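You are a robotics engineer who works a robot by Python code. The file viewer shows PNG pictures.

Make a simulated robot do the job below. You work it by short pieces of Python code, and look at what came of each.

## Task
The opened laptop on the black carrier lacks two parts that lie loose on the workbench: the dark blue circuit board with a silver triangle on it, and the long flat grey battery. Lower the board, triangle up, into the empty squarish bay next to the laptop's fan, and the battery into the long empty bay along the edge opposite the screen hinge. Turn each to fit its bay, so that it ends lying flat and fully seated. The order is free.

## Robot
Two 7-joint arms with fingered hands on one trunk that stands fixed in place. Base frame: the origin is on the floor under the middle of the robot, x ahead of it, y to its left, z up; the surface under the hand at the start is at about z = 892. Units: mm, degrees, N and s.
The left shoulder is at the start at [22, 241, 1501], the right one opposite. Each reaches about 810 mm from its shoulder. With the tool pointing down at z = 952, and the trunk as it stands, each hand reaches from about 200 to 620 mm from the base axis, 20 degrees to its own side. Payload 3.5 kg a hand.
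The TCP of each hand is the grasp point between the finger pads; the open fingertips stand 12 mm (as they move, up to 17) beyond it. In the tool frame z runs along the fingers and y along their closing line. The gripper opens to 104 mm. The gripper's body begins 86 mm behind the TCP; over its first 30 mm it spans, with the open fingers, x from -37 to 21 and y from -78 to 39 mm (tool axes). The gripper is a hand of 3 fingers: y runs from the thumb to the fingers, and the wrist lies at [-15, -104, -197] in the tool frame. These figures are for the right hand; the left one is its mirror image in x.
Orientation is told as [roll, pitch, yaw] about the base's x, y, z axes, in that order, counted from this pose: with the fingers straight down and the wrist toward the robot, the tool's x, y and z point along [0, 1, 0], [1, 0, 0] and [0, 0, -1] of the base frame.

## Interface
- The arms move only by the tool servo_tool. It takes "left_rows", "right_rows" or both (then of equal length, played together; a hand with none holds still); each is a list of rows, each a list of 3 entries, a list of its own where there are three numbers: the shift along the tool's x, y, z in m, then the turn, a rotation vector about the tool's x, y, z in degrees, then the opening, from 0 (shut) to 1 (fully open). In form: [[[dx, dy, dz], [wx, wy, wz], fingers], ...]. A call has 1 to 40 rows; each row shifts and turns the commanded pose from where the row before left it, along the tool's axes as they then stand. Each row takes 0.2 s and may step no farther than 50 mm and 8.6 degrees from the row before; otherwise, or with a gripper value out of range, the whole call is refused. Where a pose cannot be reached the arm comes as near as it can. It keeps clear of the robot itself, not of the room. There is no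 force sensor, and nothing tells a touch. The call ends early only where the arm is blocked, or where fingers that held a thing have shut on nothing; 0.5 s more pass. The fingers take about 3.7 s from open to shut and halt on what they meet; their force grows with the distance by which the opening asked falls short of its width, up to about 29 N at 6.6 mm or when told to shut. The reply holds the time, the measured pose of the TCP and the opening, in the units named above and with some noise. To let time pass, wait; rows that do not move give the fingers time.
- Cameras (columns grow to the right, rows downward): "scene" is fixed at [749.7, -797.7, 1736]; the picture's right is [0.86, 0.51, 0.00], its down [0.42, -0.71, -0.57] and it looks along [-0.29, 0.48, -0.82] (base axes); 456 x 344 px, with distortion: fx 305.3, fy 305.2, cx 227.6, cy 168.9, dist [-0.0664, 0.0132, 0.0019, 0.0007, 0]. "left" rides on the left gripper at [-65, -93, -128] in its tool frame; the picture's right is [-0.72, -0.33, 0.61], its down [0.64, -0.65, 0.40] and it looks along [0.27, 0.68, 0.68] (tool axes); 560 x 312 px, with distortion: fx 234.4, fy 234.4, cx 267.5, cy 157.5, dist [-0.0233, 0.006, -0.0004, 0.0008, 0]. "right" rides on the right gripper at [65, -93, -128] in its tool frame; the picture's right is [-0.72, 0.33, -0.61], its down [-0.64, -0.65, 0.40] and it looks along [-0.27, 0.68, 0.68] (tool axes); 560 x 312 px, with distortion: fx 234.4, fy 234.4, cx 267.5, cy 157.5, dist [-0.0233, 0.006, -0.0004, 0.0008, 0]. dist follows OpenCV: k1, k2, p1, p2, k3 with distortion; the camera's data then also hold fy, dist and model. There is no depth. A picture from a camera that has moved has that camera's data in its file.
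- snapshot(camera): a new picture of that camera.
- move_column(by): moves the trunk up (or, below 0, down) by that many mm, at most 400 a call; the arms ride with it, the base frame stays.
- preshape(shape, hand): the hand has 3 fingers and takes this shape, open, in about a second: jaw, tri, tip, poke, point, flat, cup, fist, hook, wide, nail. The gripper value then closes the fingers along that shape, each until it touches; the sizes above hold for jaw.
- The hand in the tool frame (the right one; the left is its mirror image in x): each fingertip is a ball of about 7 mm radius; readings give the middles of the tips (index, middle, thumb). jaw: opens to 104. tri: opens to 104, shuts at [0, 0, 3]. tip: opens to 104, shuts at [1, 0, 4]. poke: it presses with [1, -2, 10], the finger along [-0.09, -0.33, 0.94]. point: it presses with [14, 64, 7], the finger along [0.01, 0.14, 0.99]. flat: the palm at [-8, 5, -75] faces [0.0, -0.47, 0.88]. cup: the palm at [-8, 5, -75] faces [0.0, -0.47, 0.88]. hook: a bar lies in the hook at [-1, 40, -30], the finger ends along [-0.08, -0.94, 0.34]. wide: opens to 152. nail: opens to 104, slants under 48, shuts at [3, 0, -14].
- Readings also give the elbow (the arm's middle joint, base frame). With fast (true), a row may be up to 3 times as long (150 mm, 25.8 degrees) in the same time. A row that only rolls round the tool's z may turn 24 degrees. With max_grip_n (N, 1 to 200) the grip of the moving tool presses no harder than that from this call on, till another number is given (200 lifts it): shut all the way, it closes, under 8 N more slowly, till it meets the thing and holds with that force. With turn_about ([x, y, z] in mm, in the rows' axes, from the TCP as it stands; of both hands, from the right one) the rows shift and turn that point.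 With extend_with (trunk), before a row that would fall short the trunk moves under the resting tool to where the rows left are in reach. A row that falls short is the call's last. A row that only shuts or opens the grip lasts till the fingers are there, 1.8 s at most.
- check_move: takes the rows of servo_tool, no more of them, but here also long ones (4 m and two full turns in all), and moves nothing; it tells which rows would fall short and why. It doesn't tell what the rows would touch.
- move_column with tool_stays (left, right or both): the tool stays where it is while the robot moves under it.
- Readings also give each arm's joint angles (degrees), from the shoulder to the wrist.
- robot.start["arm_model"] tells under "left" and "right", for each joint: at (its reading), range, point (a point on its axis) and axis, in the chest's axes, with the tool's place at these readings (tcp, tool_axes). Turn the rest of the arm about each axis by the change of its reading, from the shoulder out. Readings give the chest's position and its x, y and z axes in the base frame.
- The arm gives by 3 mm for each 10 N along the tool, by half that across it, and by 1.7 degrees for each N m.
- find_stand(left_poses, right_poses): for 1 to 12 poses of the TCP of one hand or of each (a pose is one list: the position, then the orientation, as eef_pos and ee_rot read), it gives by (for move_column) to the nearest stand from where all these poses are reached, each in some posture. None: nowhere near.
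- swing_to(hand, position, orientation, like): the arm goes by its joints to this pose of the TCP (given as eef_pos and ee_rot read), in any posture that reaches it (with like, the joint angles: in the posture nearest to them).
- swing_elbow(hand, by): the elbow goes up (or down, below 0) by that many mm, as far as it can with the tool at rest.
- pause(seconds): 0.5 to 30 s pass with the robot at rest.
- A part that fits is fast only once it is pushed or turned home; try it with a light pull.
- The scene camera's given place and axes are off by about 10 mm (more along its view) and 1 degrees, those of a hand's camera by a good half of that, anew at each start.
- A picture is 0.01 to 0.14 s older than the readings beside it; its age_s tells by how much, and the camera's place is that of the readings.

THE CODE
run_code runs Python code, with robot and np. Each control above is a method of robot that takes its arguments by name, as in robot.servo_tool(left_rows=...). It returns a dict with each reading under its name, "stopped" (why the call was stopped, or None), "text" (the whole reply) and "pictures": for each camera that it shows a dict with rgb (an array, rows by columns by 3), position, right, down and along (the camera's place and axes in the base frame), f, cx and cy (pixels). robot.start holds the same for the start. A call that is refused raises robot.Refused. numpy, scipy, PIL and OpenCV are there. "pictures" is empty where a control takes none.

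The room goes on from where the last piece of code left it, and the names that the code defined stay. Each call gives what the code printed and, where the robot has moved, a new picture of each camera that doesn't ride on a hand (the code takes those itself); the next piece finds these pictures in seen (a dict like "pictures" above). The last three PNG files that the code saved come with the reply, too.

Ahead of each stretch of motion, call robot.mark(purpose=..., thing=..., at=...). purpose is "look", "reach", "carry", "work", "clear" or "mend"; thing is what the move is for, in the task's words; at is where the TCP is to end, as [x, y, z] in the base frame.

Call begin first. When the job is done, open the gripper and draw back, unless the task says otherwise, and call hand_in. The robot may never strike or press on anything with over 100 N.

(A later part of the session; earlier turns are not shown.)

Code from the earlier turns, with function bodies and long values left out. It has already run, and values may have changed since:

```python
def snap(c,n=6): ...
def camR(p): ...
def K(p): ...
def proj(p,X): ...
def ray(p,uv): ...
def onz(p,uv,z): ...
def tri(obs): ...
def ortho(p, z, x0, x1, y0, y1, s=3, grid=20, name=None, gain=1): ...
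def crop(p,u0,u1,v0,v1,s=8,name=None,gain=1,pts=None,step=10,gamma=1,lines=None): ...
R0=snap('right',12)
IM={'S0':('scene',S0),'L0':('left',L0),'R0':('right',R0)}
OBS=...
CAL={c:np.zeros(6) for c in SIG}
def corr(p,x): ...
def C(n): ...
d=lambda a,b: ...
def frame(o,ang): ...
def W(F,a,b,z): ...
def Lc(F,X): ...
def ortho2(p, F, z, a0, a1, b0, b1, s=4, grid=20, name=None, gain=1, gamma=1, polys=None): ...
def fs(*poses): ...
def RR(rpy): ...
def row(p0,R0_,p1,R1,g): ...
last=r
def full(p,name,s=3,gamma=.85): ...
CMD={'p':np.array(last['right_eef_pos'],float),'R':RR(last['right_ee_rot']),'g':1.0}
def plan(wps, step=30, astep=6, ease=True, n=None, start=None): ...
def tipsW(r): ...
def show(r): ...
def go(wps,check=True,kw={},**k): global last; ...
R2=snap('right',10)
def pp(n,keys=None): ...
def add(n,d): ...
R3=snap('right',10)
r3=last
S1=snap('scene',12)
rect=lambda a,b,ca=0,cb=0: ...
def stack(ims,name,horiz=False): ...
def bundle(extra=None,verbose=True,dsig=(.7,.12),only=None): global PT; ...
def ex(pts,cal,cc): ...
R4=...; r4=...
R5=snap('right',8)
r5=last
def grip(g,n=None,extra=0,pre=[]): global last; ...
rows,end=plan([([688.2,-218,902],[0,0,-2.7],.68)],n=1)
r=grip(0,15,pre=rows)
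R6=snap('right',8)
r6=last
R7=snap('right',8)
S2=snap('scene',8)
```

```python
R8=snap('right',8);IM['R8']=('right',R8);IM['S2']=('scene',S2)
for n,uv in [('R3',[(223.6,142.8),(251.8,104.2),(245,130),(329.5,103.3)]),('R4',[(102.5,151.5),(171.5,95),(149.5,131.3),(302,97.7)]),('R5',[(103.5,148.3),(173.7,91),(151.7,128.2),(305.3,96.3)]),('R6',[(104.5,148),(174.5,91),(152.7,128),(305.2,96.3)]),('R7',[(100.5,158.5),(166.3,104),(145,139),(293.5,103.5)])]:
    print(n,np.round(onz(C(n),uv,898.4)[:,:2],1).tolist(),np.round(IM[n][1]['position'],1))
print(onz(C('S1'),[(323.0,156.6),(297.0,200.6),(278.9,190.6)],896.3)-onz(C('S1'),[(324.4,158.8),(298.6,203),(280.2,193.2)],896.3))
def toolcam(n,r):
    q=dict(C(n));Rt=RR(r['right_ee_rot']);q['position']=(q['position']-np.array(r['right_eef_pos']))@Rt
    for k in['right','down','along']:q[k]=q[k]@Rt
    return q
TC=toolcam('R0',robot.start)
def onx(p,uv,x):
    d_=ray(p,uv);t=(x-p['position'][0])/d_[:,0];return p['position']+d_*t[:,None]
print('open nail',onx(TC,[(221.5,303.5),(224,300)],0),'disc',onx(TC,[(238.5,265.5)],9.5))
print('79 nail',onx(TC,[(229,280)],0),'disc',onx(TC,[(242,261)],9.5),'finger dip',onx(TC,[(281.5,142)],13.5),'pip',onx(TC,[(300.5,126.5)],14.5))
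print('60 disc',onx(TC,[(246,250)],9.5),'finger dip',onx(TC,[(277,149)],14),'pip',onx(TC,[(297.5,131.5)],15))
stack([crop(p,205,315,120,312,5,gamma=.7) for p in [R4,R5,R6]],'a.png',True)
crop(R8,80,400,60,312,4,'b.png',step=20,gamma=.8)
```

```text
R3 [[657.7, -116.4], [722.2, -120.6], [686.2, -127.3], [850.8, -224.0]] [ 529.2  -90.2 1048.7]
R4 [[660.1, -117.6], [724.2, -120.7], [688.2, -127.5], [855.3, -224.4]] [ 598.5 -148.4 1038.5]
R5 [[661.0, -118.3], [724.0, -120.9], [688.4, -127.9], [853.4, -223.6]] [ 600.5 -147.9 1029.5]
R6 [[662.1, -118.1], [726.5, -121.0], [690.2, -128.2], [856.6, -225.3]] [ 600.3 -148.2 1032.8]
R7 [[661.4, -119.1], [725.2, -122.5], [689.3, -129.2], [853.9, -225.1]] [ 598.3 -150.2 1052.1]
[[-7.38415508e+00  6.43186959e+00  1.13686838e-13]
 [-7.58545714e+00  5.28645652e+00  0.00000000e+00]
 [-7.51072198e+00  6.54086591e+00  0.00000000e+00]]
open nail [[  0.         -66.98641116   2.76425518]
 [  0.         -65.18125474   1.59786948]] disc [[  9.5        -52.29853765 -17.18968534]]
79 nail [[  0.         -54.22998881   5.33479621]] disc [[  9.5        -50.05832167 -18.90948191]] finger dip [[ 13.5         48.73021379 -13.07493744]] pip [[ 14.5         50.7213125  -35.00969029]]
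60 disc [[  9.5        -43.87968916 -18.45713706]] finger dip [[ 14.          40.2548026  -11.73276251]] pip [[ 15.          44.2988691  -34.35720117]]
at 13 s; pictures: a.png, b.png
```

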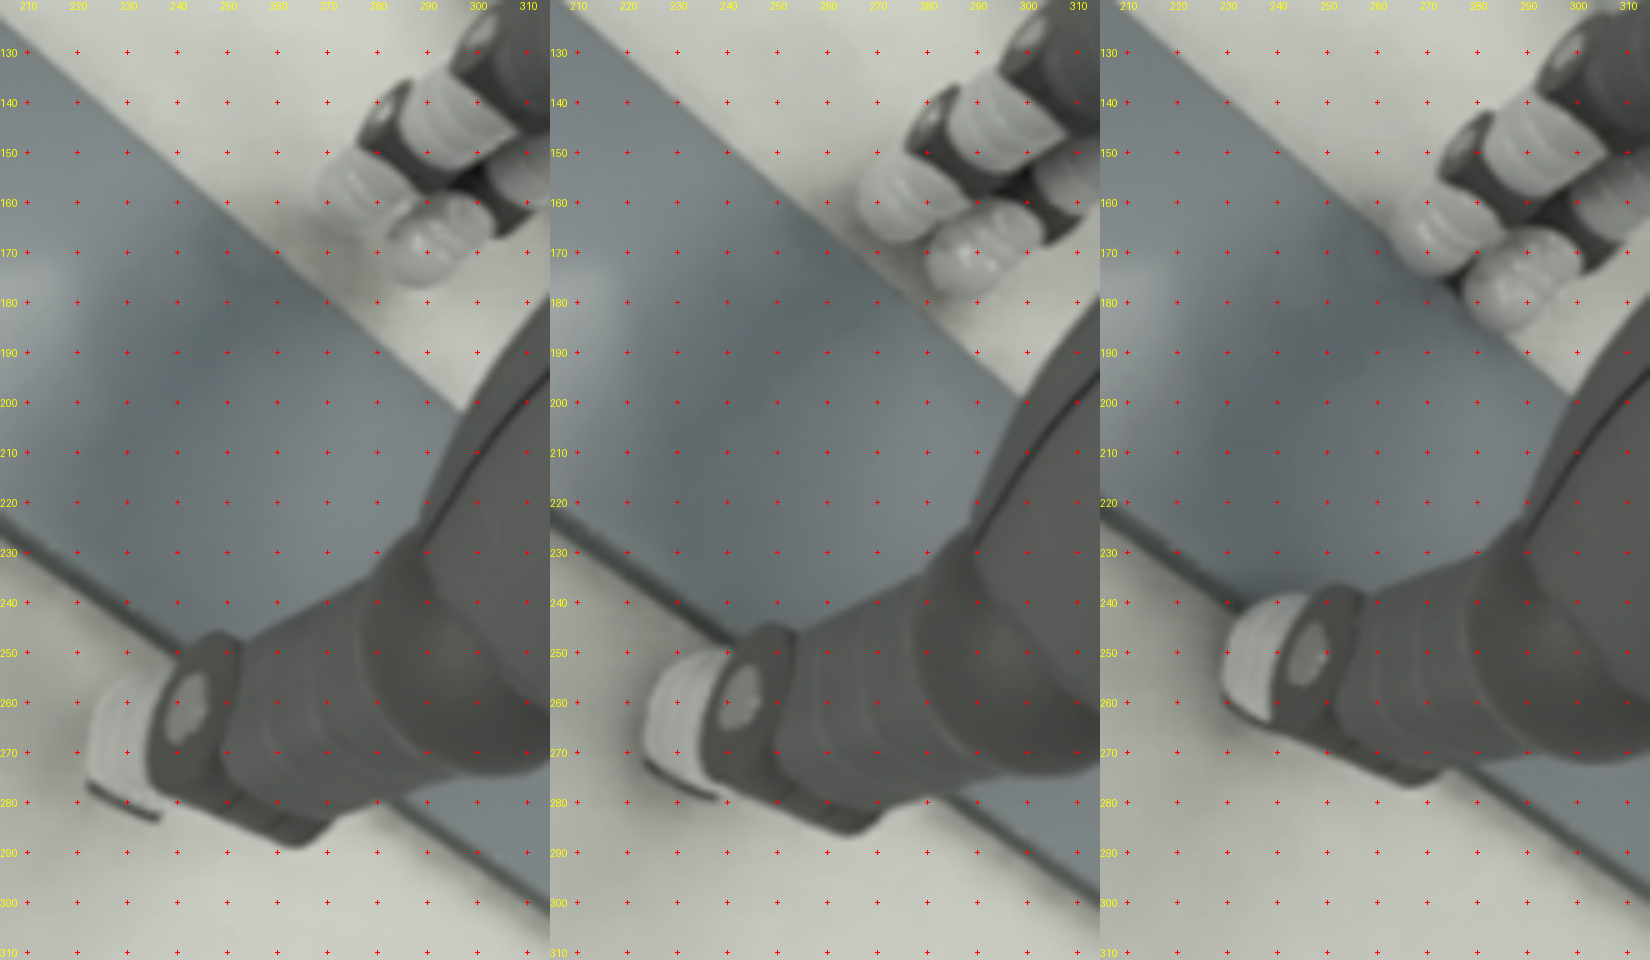

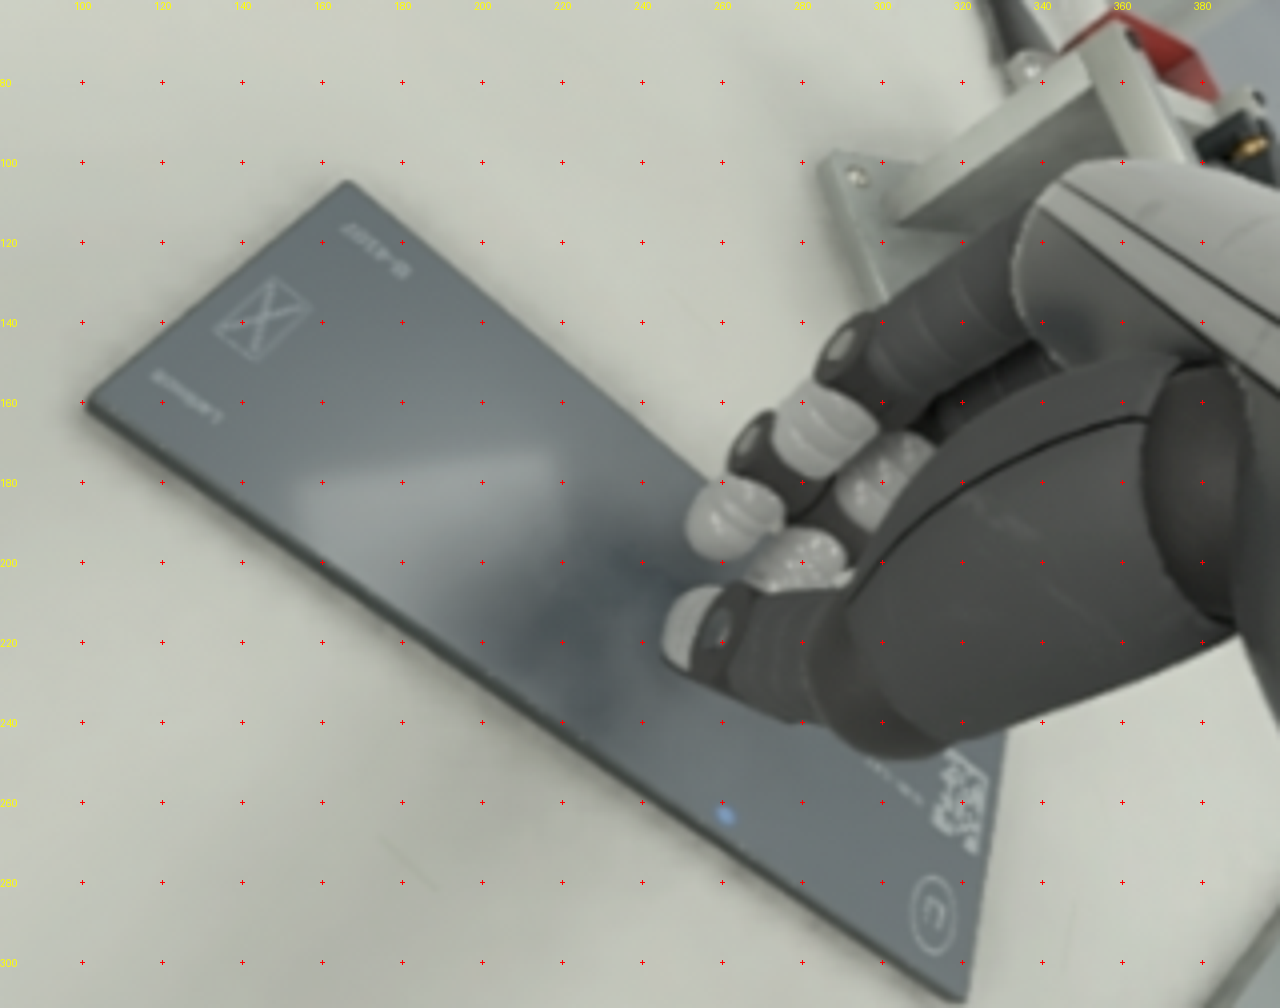

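```python
from scipy.ndimage import map_coordinates
import matplotlib
```

```text
Traceback (most recent call last):
  File "code24", line 3, in <module>
    import matplotlib
ModuleNotFoundError: No module named 'matplotlib'
at 13 s; pictures: none, as the robot has not moved
```

```python
from scipy.ndimage import map_coordinates
def samp(p,X):
    uv=proj(p,X);return map_coordinates(p['rgb'].astype(float).mean(2),[uv[:,1],uv[:,0]],order=1,mode='nearest')
def sideprof(n,A,B,t0,t1):
    p=C(n);dz=np.arange(8,-14,-1.);o=[]
    for z in dz:
        X=A+np.linspace(t0,t1,60)[:,None]*(B-A)+[0,0,z];o.append(samp(p,X).mean())
    print(n,np.round(o).astype(int).tolist())
print(np.arange(8,-14,-1).tolist())
sideprof('R3',PT['nA'],PT['nD'],.03,.15);sideprof('R2',PT['aA'],PT['aD'],.4,.6);sideprof('L1',PT['aA'],PT['aD'],.3,.6);sideprof('L1',PT['aA'],PT['aD'],.7,.9);sideprof('R4',PT['nA'],PT['nD'],.03,.15);sideprof('R8',PT['nA'],PT['nD'],.03,.15)
S3=snap('scene',8)
stack([crop(p,265,330,140,215,8) for p in [S1,S2,S3]],'a.png',True)
```

```text
[8, 7, 6, 5, 4, 3, 2, 1, 0, -1, -2, -3, -4, -5, -6, -7, -8, -9, -10, -11, -12, -13]
R3 [96, 96, 96, 96, 96, 94, 86, 71, 55, 46, 43, 51, 75, 105, 124, 132, 136, 141, 147, 153, 159, 163]
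R2 [98, 98, 98, 97, 97, 97, 95, 87, 73, 58, 47, 49, 68, 101, 134, 154, 162, 165, 169, 173, 178, 182]
L1 [89, 89, 89, 89, 89, 89, 88, 82, 68, 51, 39, 36, 47, 74, 106, 131, 142, 146, 149, 151, 155, 158]
L1 [94, 93, 93, 93, 93, 93, 92, 87, 73, 54, 38, 32, 40, 66, 101, 129, 142, 146, 149, 151, 155, 159]
R4 [99, 98, 94, 87, 77, 64, 53, 50, 52, 63, 82, 99, 108, 112, 117, 122, 129, 137, 143, 149, 154, 158]
R8 [84, 75, 63, 53, 50, 54, 67, 85, 101, 109, 114, 117, 122, 128, 134, 140, 146, 150, 155, 158, 161, 164]
at 13 s; pictures: a.png
```

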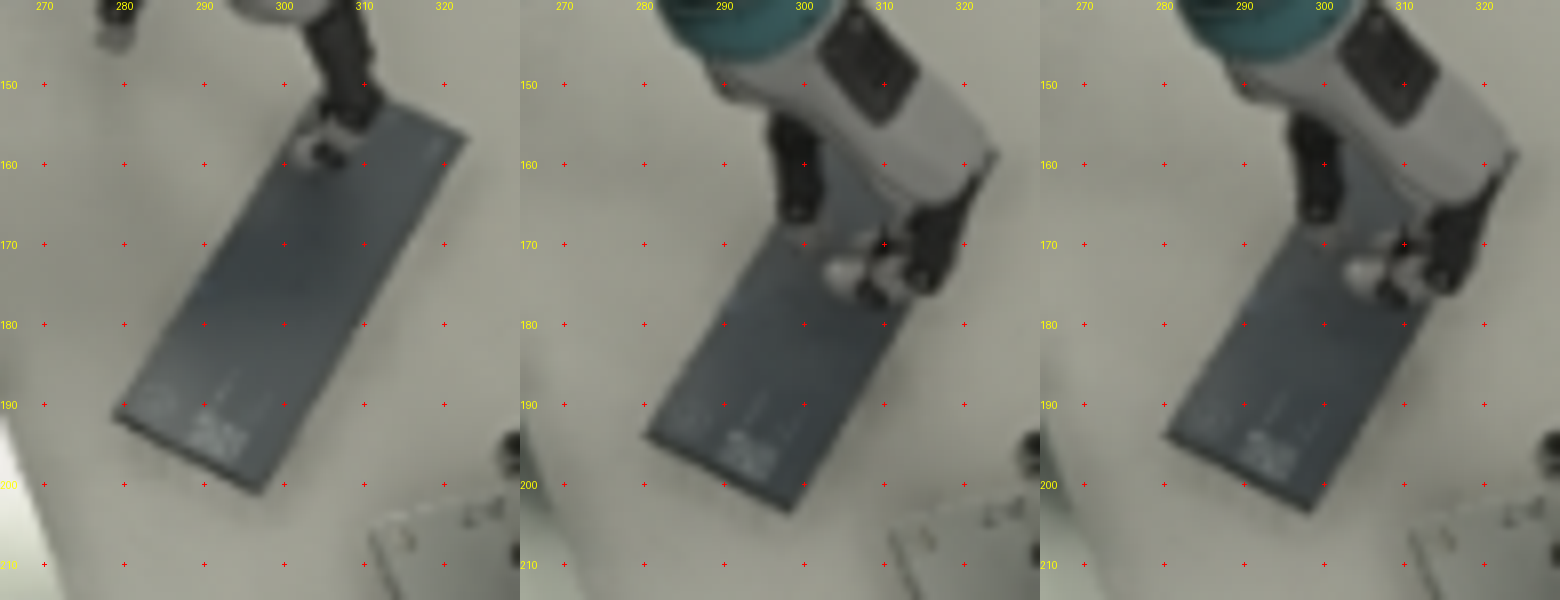

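```python
crop(R8,90,190,95,175,10,'a.png',gamma=.8)
stack([crop(R8,275,345,250,312,10,gamma=.8),crop(R8,270,340,70,132,10,gamma=.8)],'b.png',True)
stack([crop(S3,272,345,150,215,10,gamma=.8),crop(R2,275,345,20,105,8,gamma=.8)],'c.png',True)
```

```text
at 13 s; pictures: a.png, b.png, c.png
```

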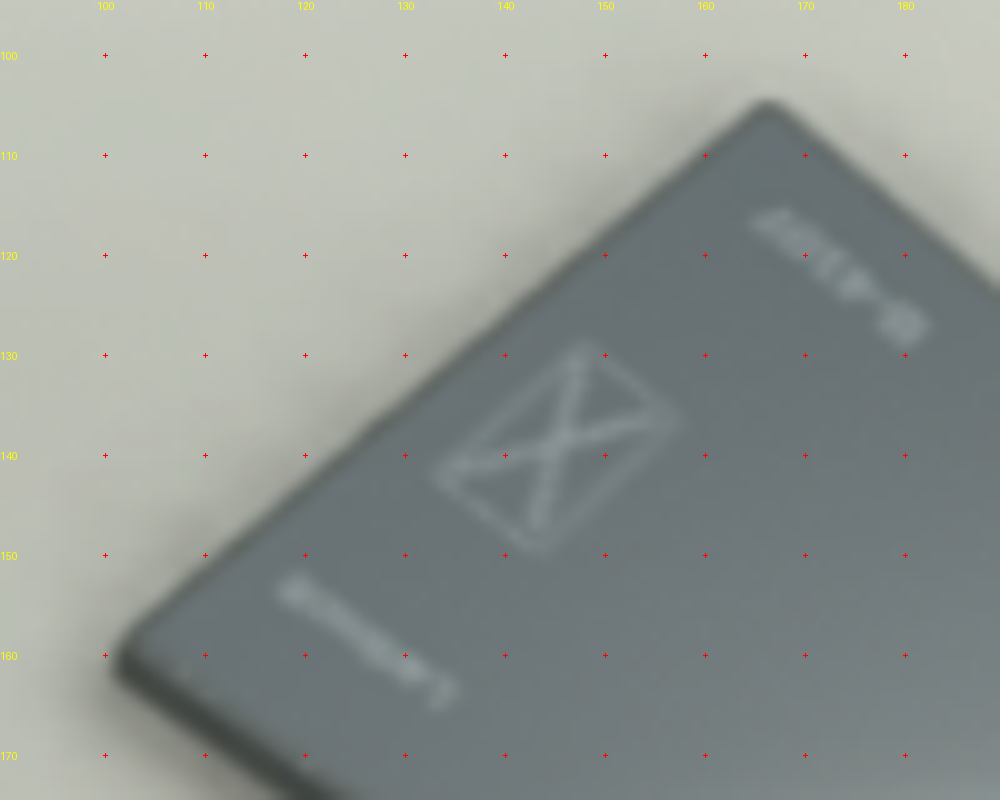

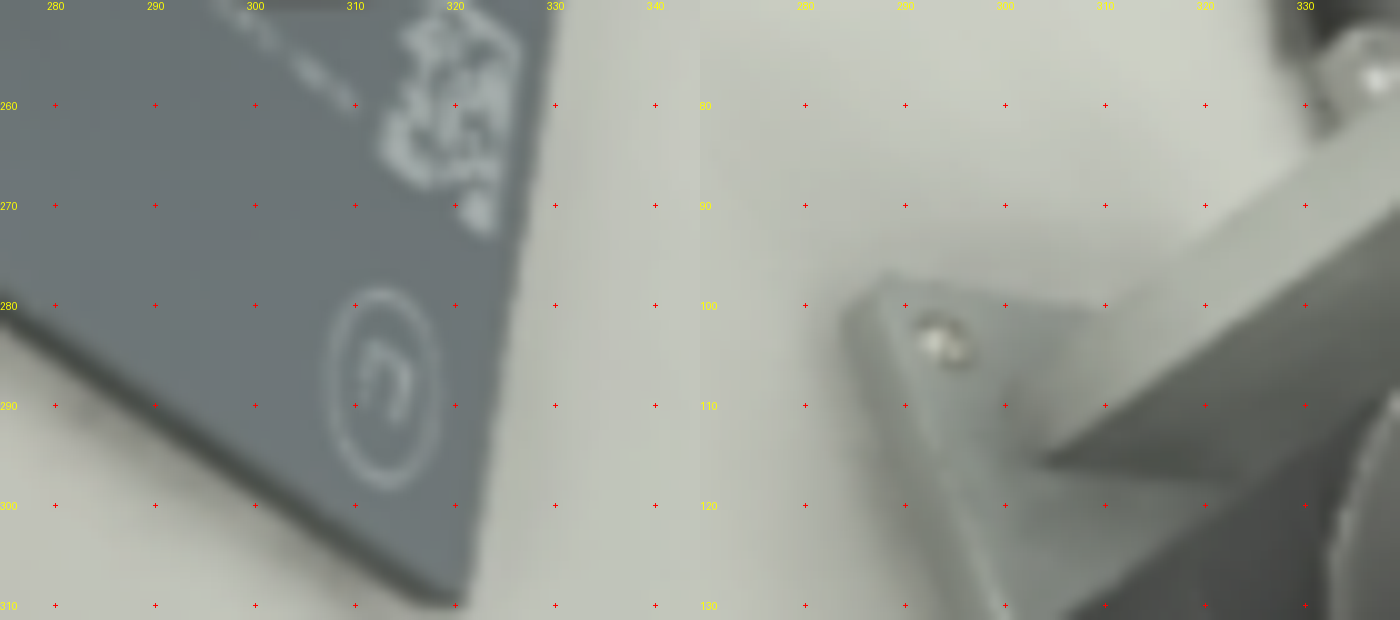

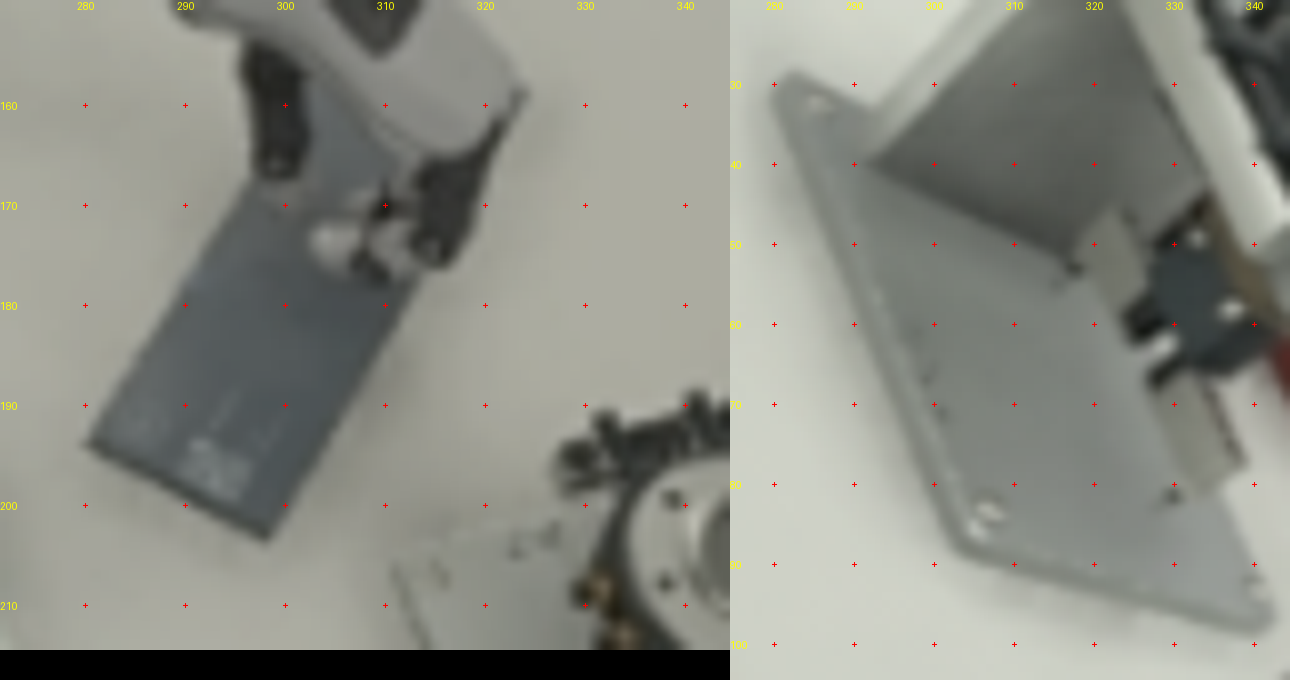

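```python
for k in 'ABCD': OBS['n'+k]={}
add('R8',{'nA':(101.2,158.2),'nB':(166.4,103.4),'nD':(321.5,310.6),'st1':(293.8,103.4),'st2':(303.2,115.6)})
add('S2',{'nB':(324.6,158.6),'nC':(298.5,203.1),'nD':(280.0,193.0)})
add('R2',{'st1':(285.4,32.0),'st2':(291.8,39.8)})
add('R3',{'st1':(329.8,103.2)});add('R4',{'st1':(302.2,97.6),'nA':(103.0,151.2),'nB':(171.5,94.7)})
add('R0',{'st2':(227.0,64.5)})
for n in ['R5','R6','R7']: IM.pop(n,None)
bundle(ex,only=['aA','aB','aC','aD','nA','nB','nC','nD','bA','bB','bC','bD','mat','riv','t1','spk1','spk2','st1','st2'],dsig=(1,.12))
print(d('nA','nB'),d('nB','nC'));cn=np.mean([PT['n'+k] for k in 'ABCD'],0);v=PT['nA']+PT['nB']-PT['nC']-PT['nD'];print(cn,np.degrees(np.arctan2(v[1],v[0]))-90)
NOM=dict(R0);NOM['position']=np.array([65.,-93,-128]);NOM['right'],NOM['down'],NOM['along']=camR(R0)@RR(robot.start['right_ee_rot'])
for p,r in [(R0,robot.start),(R3,r3),(R4,r4),(R5,r5),(R6,r6)]: print(np.round((p['position']-r['right_eef_pos'])@RR(r['right_ee_rot']),1))
def TCam(): return corr(NOM,CAL['right'])
for z in [4,6,8,10]:
    q=onz(TCam(),[(105,147.6),(174.6,90.6)],z);print(z,np.round(q,1).tolist(),np.linalg.norm(q[0]-q[1]))
print(proj(TCam(),r6['right_fingertips']),proj(TCam(),r4['right_fingertips']),proj(TCam(),robot.start['right_fingertips']))
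```

```text
cost 68.15603283398933
scene [-3.12  4.63  0.61  0.76 -0.14 -0.51] [4.49 4.51 2.76 0.26 0.26 0.2 ]
left [ 0.94 -0.22  0.86  0.34  0.2   0.76] [1.8  1.58 1.45 0.19 0.19 0.21]
right [-0.84 -0.82 -1.15  0.43 -0.26 -0.04] [0.68 0.76 1.18 0.16 0.16 0.16]
L0 [-0.07 -0.3   1.1  -0.02  0.06 -0.02]
R0 [ 0.56  0.12  0.51  0.08 -0.    0.08]
R1 [ 0.09 -0.14 -0.13 -0.03 -0.01 -0.04]
L1 [ 0.13  0.29 -1.03  0.05 -0.04  0.07]
R2 [-0.06  0.27 -0.69  0.02  0.    0.  ]
R3 [-0.02 -0.04 -0.56 -0.02 -0.05 -0.02]
R4 [ 0.26 -0.16  1.43  0.04  0.02 -0.02]
R8 [-0.95 -0.1  -0.41 -0.05  0.01 -0.  ]
bA [ 435.5 -211.4  892.5] [1.  0.9 1.4] {'S0': [0.1, 0.2], 'L0': [-0.2, -0.5], 'R0': [-0.0, -0.2], 'R1': [-0.1, -0.0], 'L1': [0.2, -0.0], 'R2': [-0.2, 0.1]}
bB [ 546.1 -260.5  892.7] [1.2 1.  1.4] {'S0': [-0.0, 0.1], 'L0': [-0.0, -0.2], 'R0': [0.1, -0.0], 'R1': [-0.2, 0.4], 'L1': [-0.1, -0.2], 'R2': [-0.3, -0.1]}
bC [ 501.6 -360.2  892.8] [1.2 1.  1.4] {'S0': [0.6, 0.1], 'L0': [0.4, 0.2], 'R0': [0.2, -0.3], 'R1': [-0.1, 0.1]}
bD [ 390.5 -310.8  892.2] [0.9 0.9 1.4] {'S0': [-0.3, -0.2], 'L0': [0.0, 0.0], 'R0': [-0.3, -0.1], 'R1': [-0.0, 0.0], 'R2': [0.2, -0.1]}
t1 [ 482.8 -259.1  897.7] [1.1 0.9 1.4] {'S0': [-0.2, 0.2], 'L0': [-0.4, 0.1], 'R0': [0.2, 0.2], 'R1': [-0.2, -0.2], 'L1': [-0.1, -0.1], 'R2': [0.1, 0.3]}
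riv [ 494. -192.  891.] [1.2 1.  1.5] {'S0': [0.2, -0.0], 'L0': [0.1, 0.1], 'R0': [0.2, -0.1], 'R1': [-0.2, 0.1], 'L1': [-0.1, -0.1], 'R2': [-0.0, 0.0]}
aA [587.5 -59.5 896.7] [1.4 1.2 1.4] {'S0': [0.0, 0.1], 'L0': [-0.0, -0.1], 'R0': [-0.1, 0.1], 'L1': [-0.6, 0.7]}
aB [651.5 -62.3 896.7] [1.6 1.2 1.4] {'S0': [0.0, 0.1], 'L0': [0.4, -0.1], 'R0': [-0.1, 0.1], 'L1': [0.1, -0.2]}
aC [ 641.1 -263.7  896.5] [1.4 1.1 1.3] {'S0': [-0.1, 0.1], 'L0': [0.0, -0.1], 'R0': [-0.1, -0.2], 'R1': [0.2, -0.1], 'R2': [0.1, -0.0]}
aD [ 577.1 -260.4  896.6] [1.2 1.  1.3] {'S0': [0.4, -0.2], 'L0': [0.1, 0.2], 'R0': [-0.1, -0.1], 'R1': [-0.0, -0.0], 'R2': [0.4, 0.2]}
mat [ 462.7 -195.1  890.6] [1.1 1.  1.5] {'L0': [-0.0, -0.0], 'R0': [0.2, -0.3], 'R1': [0.4, -0.1], 'L1': [0.2, 0.1], 'R2': [-0.3, 0.1]}
spk1 [ 613.2 -504.4  955. ] [1.6 1.3 1.8] {'S0': [-0.1, 0.0], 'R0': [-0.0, -0.1]}
spk2 [ 436.1 -684.1  955.1] [1.7 1.6 1.8] {'S0': [-0.3, 0.0], 'R0': [-0.1, -0.2]}
nA [ 660.4 -117.9  896.6] [1.2 0.9 1.4] {'R4': [-0.0, -0.1], 'R8': [-0.0, -0.0]}
nB [ 724.6 -120.4  896.7] [1.4 1.  1.3] {'R4': [0.2, 0.0], 'R8': [-0.1, 0.1], 'S2': [-0.3, -0.3]}
nD [ 651.9 -319.1  896.7] [1.2 1.1 1.3] {'R8': [-0.1, -0.0], 'S2': [0.1, 0.2]}
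nC [ 716.  -321.8  896.7] [1.4 1.1 1.4] {'S2': [0.1, -0.0]}
st1 [ 848.7 -220.9  900.5] [3.  1.6 1.9] {'R2': [0.2, 0.0], 'R3': [0.1, -0.0], 'R4': [-0.2, 0.1], 'R8': [-0.0, -0.1]}
st2 [ 843.3 -239.5  900.9] [2.7 1.5 1.9] {'R0': [-0.2, 0.3], 'R2': [-0.2, 0.0], 'R8': [0.2, -0.1]}
64.2 201.6
[ 688.22875548 -219.79672803  896.67897568] -2.4427087016999707
[  66.   -92.1 -128.7]
[  64.8  -91.2 -128.1]
[  67.   -91.8 -127.8]
[  66.4  -91.2 -125.7]
[  65.6  -92.  -129.1]
4 [[97.4, -35.0, 4.0], [98.0, 27.9, 4.0]] 62.87095538382561
6 [[97.8, -34.1, 6.0], [98.5, 29.7, 6.0]] 63.81924423773874
8 [[98.3, -33.2, 8.0], [99.0, 31.5, 8.0]] 64.76753309165186
10 [[98.8, -32.4, 10.0], [99.5, 33.4, 10.0]] 65.71582194556495
[[270.73739099 164.67921752]
 [285.51812994 177.77581842]
 [243.73476561 249.33069178]] [[275.10608873 157.02759002]
 [289.61655853 168.72391487]
 [235.67797845 267.02875126]] [[280.65603484 148.23940676]
 [292.75031969 159.84890362]
 [228.77157034 286.16688432]]
at 13 s; pictures: none, as the robot has not moved
```

```python
FE=frame(PT['mat'],-44.6)
stack([ortho2(C(n),FE,890.7,-30,50,-130,280,3.5,20) for n in['S0','L0','R2','R3']],'a.png')
tg=W(FE,23,150,902.5);print(tg,Lc(FE,PT['riv']),Lc(FE,cn))
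rows,_=plan([([688.2,-218.3,902.5],[0,0,-2.5],.7),(tg,[0,0,-25],.6),(tg+[0,0,40],[0,-3,-25],.6)]);print(robot.check_move(right_rows=rows)['text'])
print(RR([0,-3,0])@np.array([0,-37,3]))
```

```text
[ 584.44591333 -104.41380879  902.5       ] [ 20.07952028  24.12233074 890.97688705] [177.91255575 140.7157957  896.67897568]
every row is in reach
right fingertips at the last pose, as now bent (base frame): [[595.0, -102.0, 939.0], [585.0, -116.0, 938.0], [575.0, -99.0, 939.0]]
[-36.79228492   0.          -4.93231899]
at 13 s; pictures: scene, a.png
```

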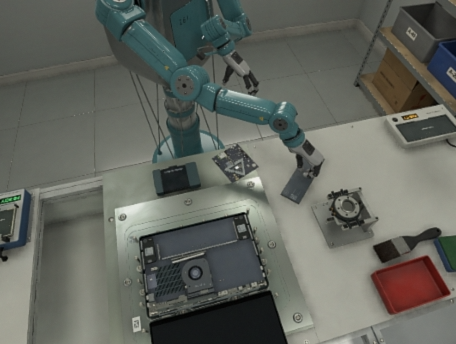

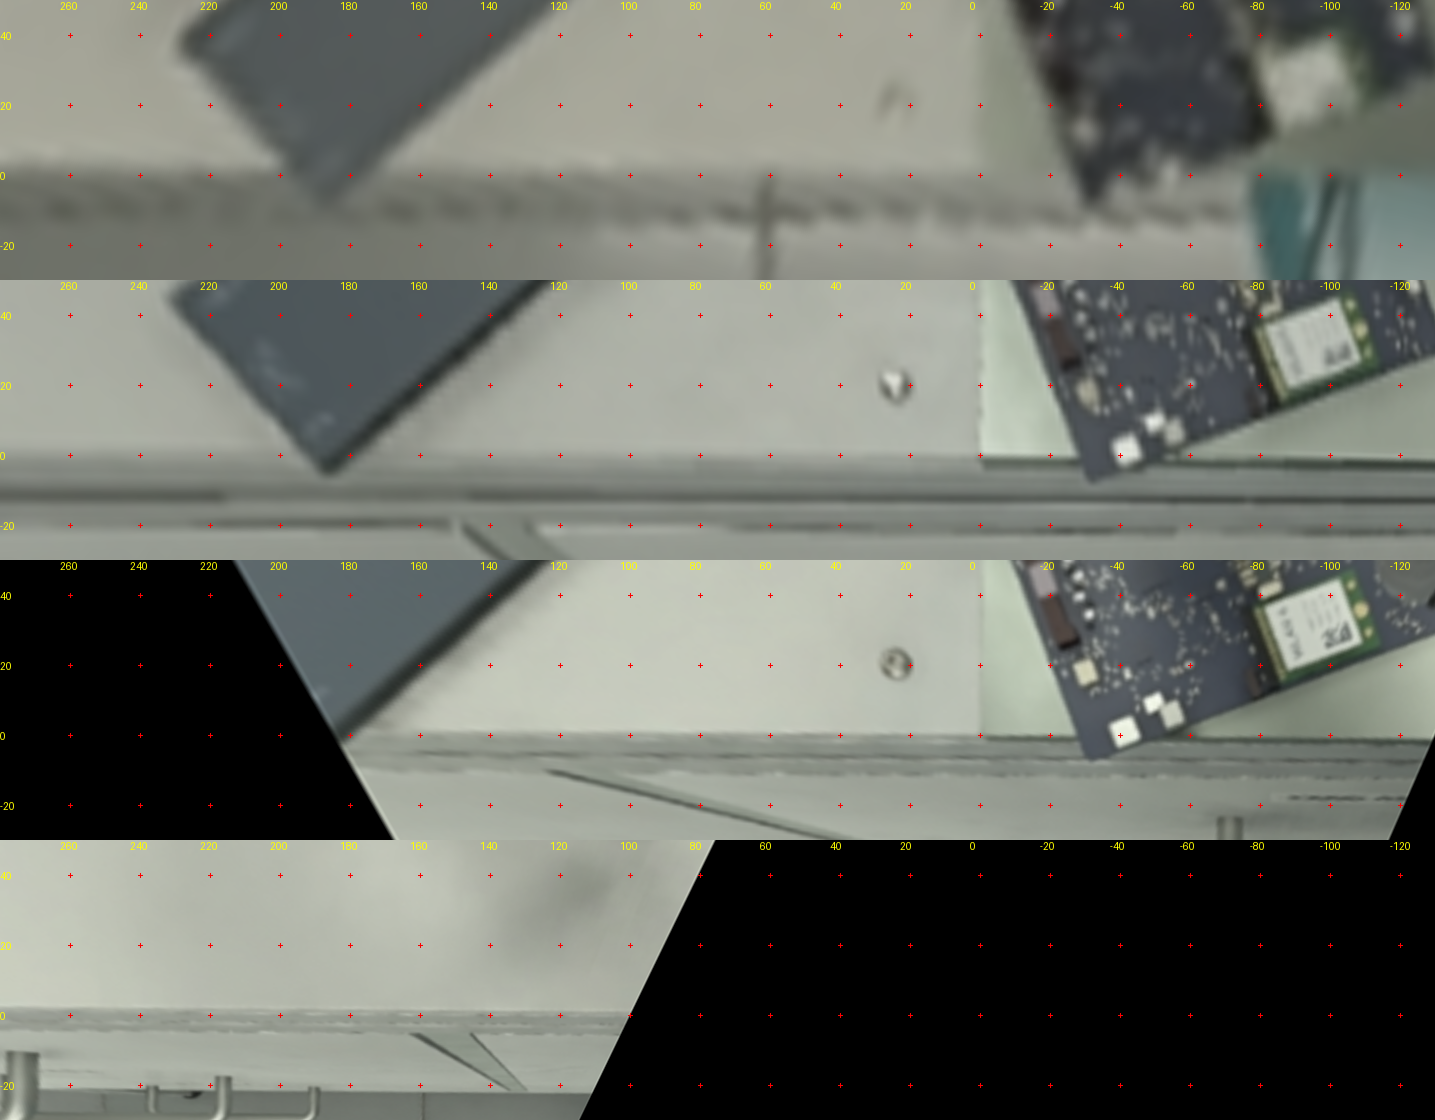

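```python
robot.mark(purpose='mend',thing='long flat grey battery',at=[688,-218,903])
grip(.73)
if last['right_gripper_width']<70: grip(.73)
if last['right_gripper_width']>70:
    go([([688.4,-218.3,902.3],[0,0,-2.5],.73)],step=10)
    grip(.56,5)
R9=snap('right',4);crop(R9,80,400,60,312,3,'a.png',step=20,gamma=.8)
```

```text
t 14.6 stopped None pos [686.2, -220.3, 924.7] cmd [ 686.2 -220.3  924.6] rot [-0.2, 0.1, -2.7] w 76.3
  tips [[5.6, 43.2, 4.3], [-10.6, 44.9, 3.3], [0.0, -45.3, 3.0]] z [920.3 921.4 921.8] q [60.0, 8.2, -30.8, 37.3, 19.2, -52.7, 17.5] elb [304.5, -268.3, 1153.2] chest [22.7, -0.1, 1302.8]
t 15.6 stopped None pos [690.0, -218.1, 903.4] cmd [ 688.4 -218.3  902.3] rot [-0.1, -0.3, -2.7] w 76.2
  tips [[5.6, 43.2, 4.3], [-10.6, 44.9, 3.3], [0.0, -45.3, 3.0]] z [899.3 900.4 900.2] q [62.0, 5.6, -30.8, 27.6, 19.3, -45.9, 15.8] elb [312.8, -255.5, 1163.6] chest [22.2, 0.2, 1302.9]
t 16.9 stopped None pos [690.2, -217.8, 903.3] cmd [ 688.4 -218.3  902.3] rot [0.0, -0.3, -2.7] w 60.7
  tips [[6.2, 35.9, 4.6], [-10.4, 36.8, 3.8], [-0.3, -39.1, 3.3]] z [898.9 899.7 899.8] q [62.0, 5.6, -30.8, 27.6, 19.3, -46.0, 15.8] elb [312.8, -255.5, 1163.6] chest [22.4, 0.0, 1302.9]
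at 17 s; pictures: scene, a.png
```

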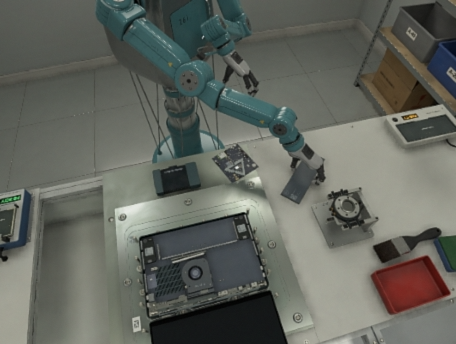

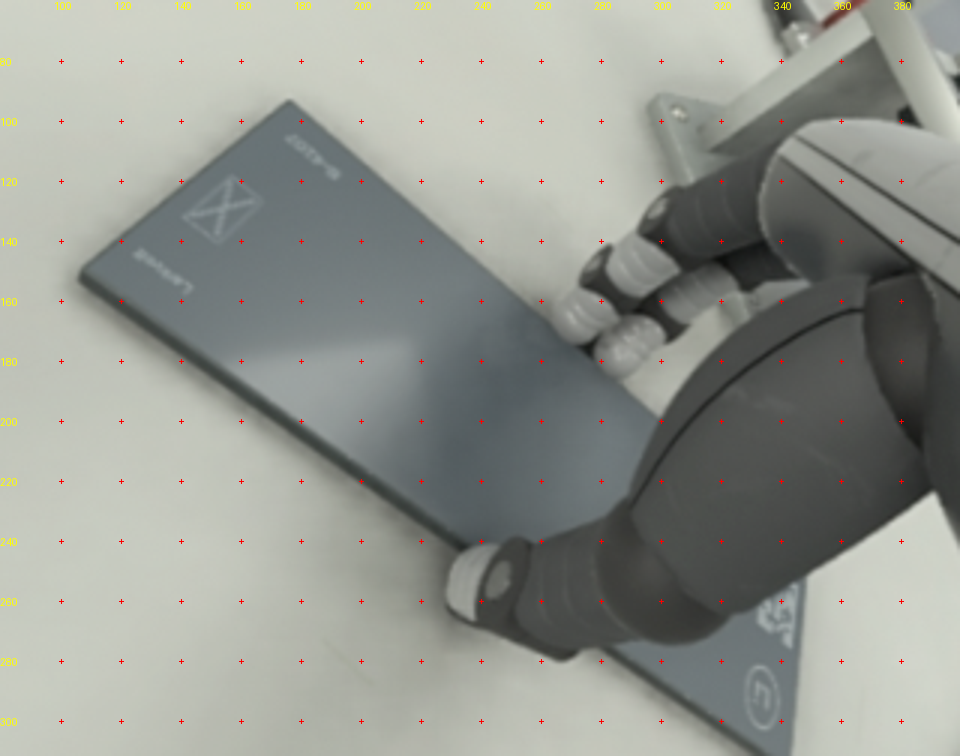

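```python
tg=W(FE,24,150,902.0)
robot.mark(purpose='mend',thing='long flat grey battery',at=[round(float(x)) for x in tg])
go([(tg,[0,0,-25],.56)],step=16,astep=3)
R10=snap('right',8);IM['R10']=('right',R10);r10=last;crop(R10,60,400,60,312,4,'a.png',step=20,gamma=.8,pts=proj(TCam(),last['right_fingertips']))
L2=snap('left',10);full(L2,'b.png')
print([np.round(Lc(FE,t),1) for t in tipsW(last)])
```

```text
t 19.7 stopped None pos [587.1, -105.3, 904.0] cmd [ 585.2 -105.1  902. ] rot [0.2, -0.3, -24.9] w 60.2
  tips [[6.2, 35.9, 4.6], [-10.4, 36.8, 3.8], [-0.3, -39.1, 3.3]] z [899.6 900.4 900.5] q [41.7, -0.3, -36.0, 68.4, -10.2, -80.0, 58.8] elb [248.6, -224.1, 1079.0] chest [22.4, -0.2, 1302.9]
[array([ 57.2, 169.2, 899.6]), array([ 63.7, 153.9, 900.4]), array([-11.2, 137.8, 900.5])]
at 20 s; pictures: scene, a.png, b.png
```

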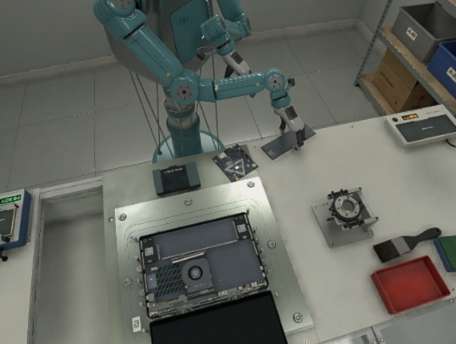

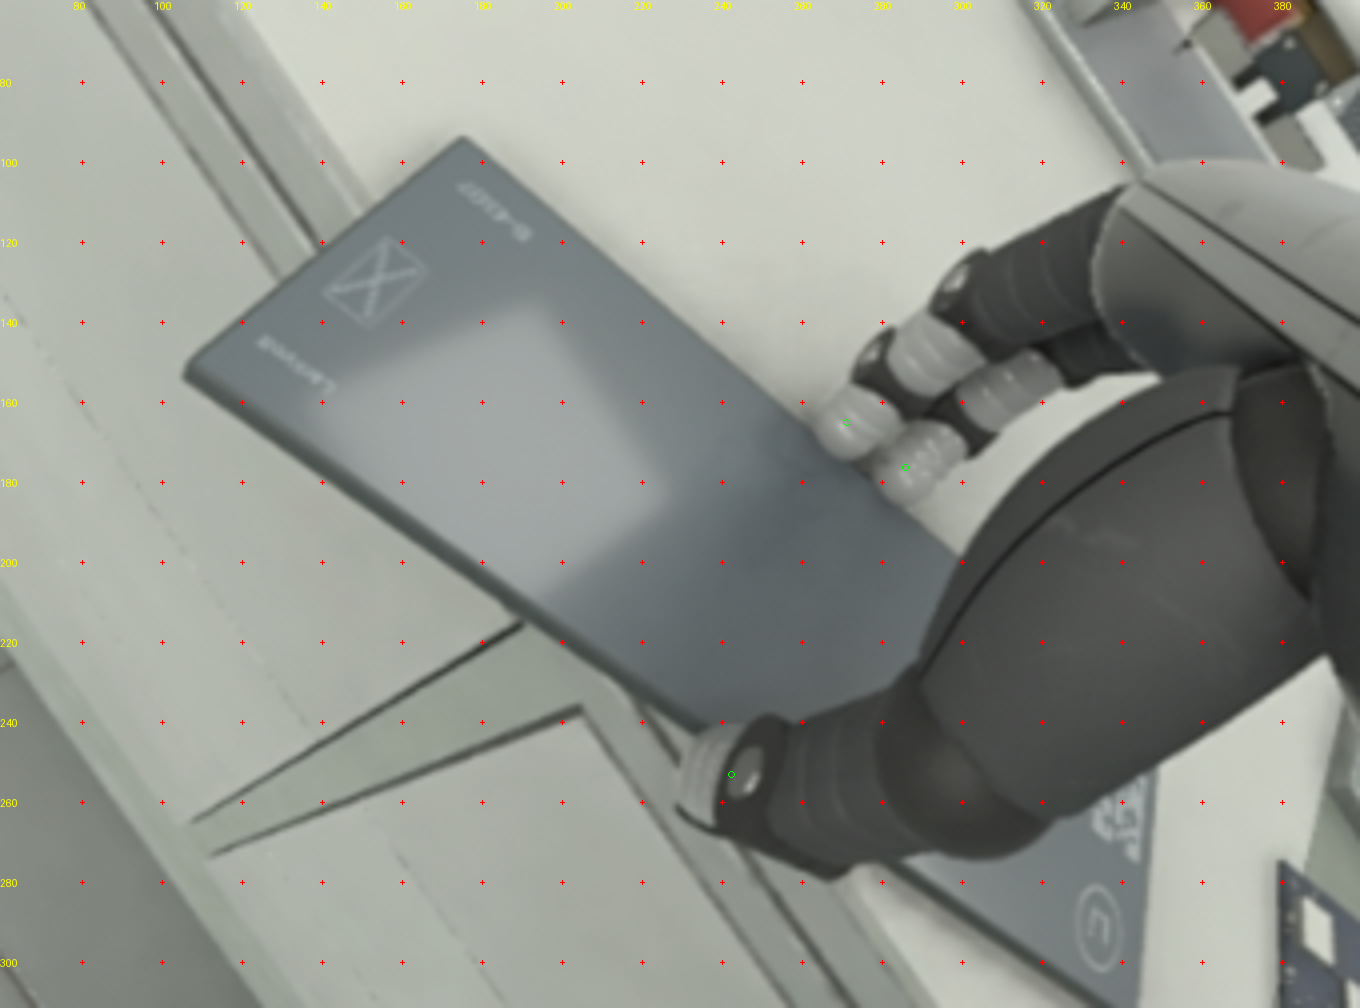

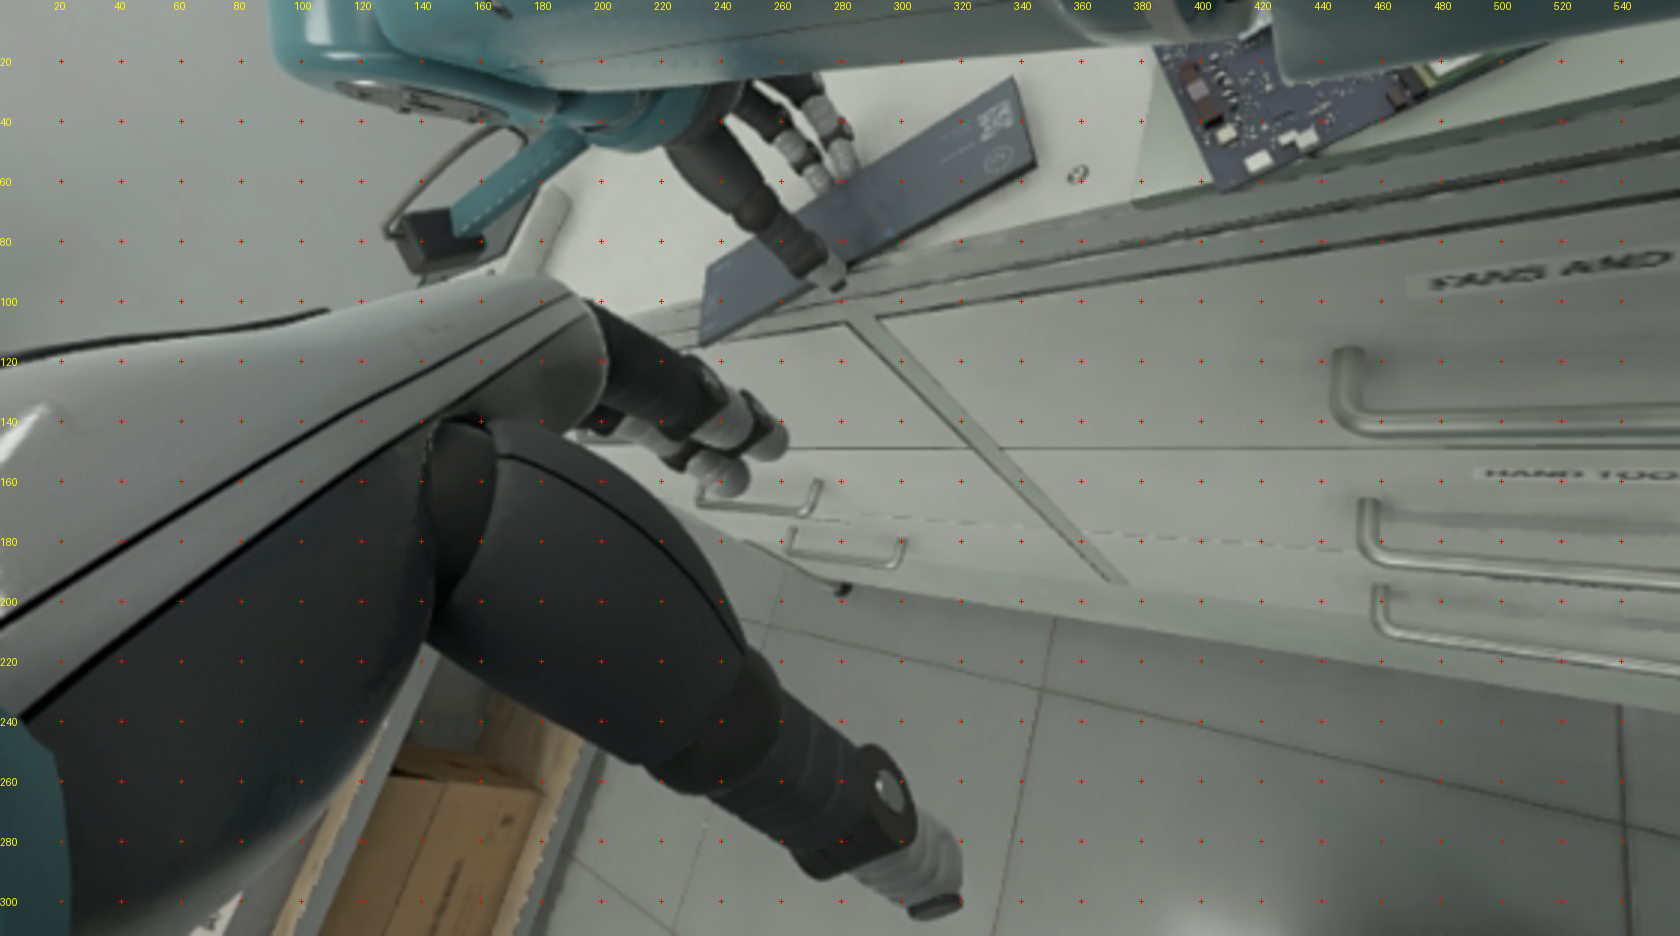

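```python
p=CMD['p']+[0.5,-0.2,-3.4]
robot.mark(purpose='mend',thing='long flat grey battery',at=[round(float(x)) for x in p])
rows,end=plan([(p,[0,-4,-25],.67)],n=3)
rows=[[[0,0,0],[0,0,0],.67]]+[[a,b,.67] for a,b,_ in rows]
last=robot.servo_tool(right_rows=rows);CMD.update(end);show(last)
R11=snap('right',8);r11=last;L3=snap('left',12)
stack([crop(p_,245,305,35,105,11,gamma=.7) for p_ in [L2,L3]],'a.png',True)
stack([crop(p_,205,315,120,312,5,gamma=.7) for p_ in [R10,R11]],'b.png',True)
```

```text
t 21.6 stopped None pos [586.6, -103.2, 900.5] cmd [ 585.7 -105.3  898.6] rot [0.1, -4.3, -24.9] w 70.0
  tips [[5.5, 41.1, 4.1], [-10.7, 41.9, 4.1], [-0.3, -43.0, 2.7]] z [899.5 899.5 894.6] q [39.9, 0.1, -38.0, 70.1, -14.1, -78.6, 61.3] elb [239.9, -221.6, 1072.0] chest [22.3, 0.0, 1302.9]
at 22 s; pictures: scene, a.png, b.png
```

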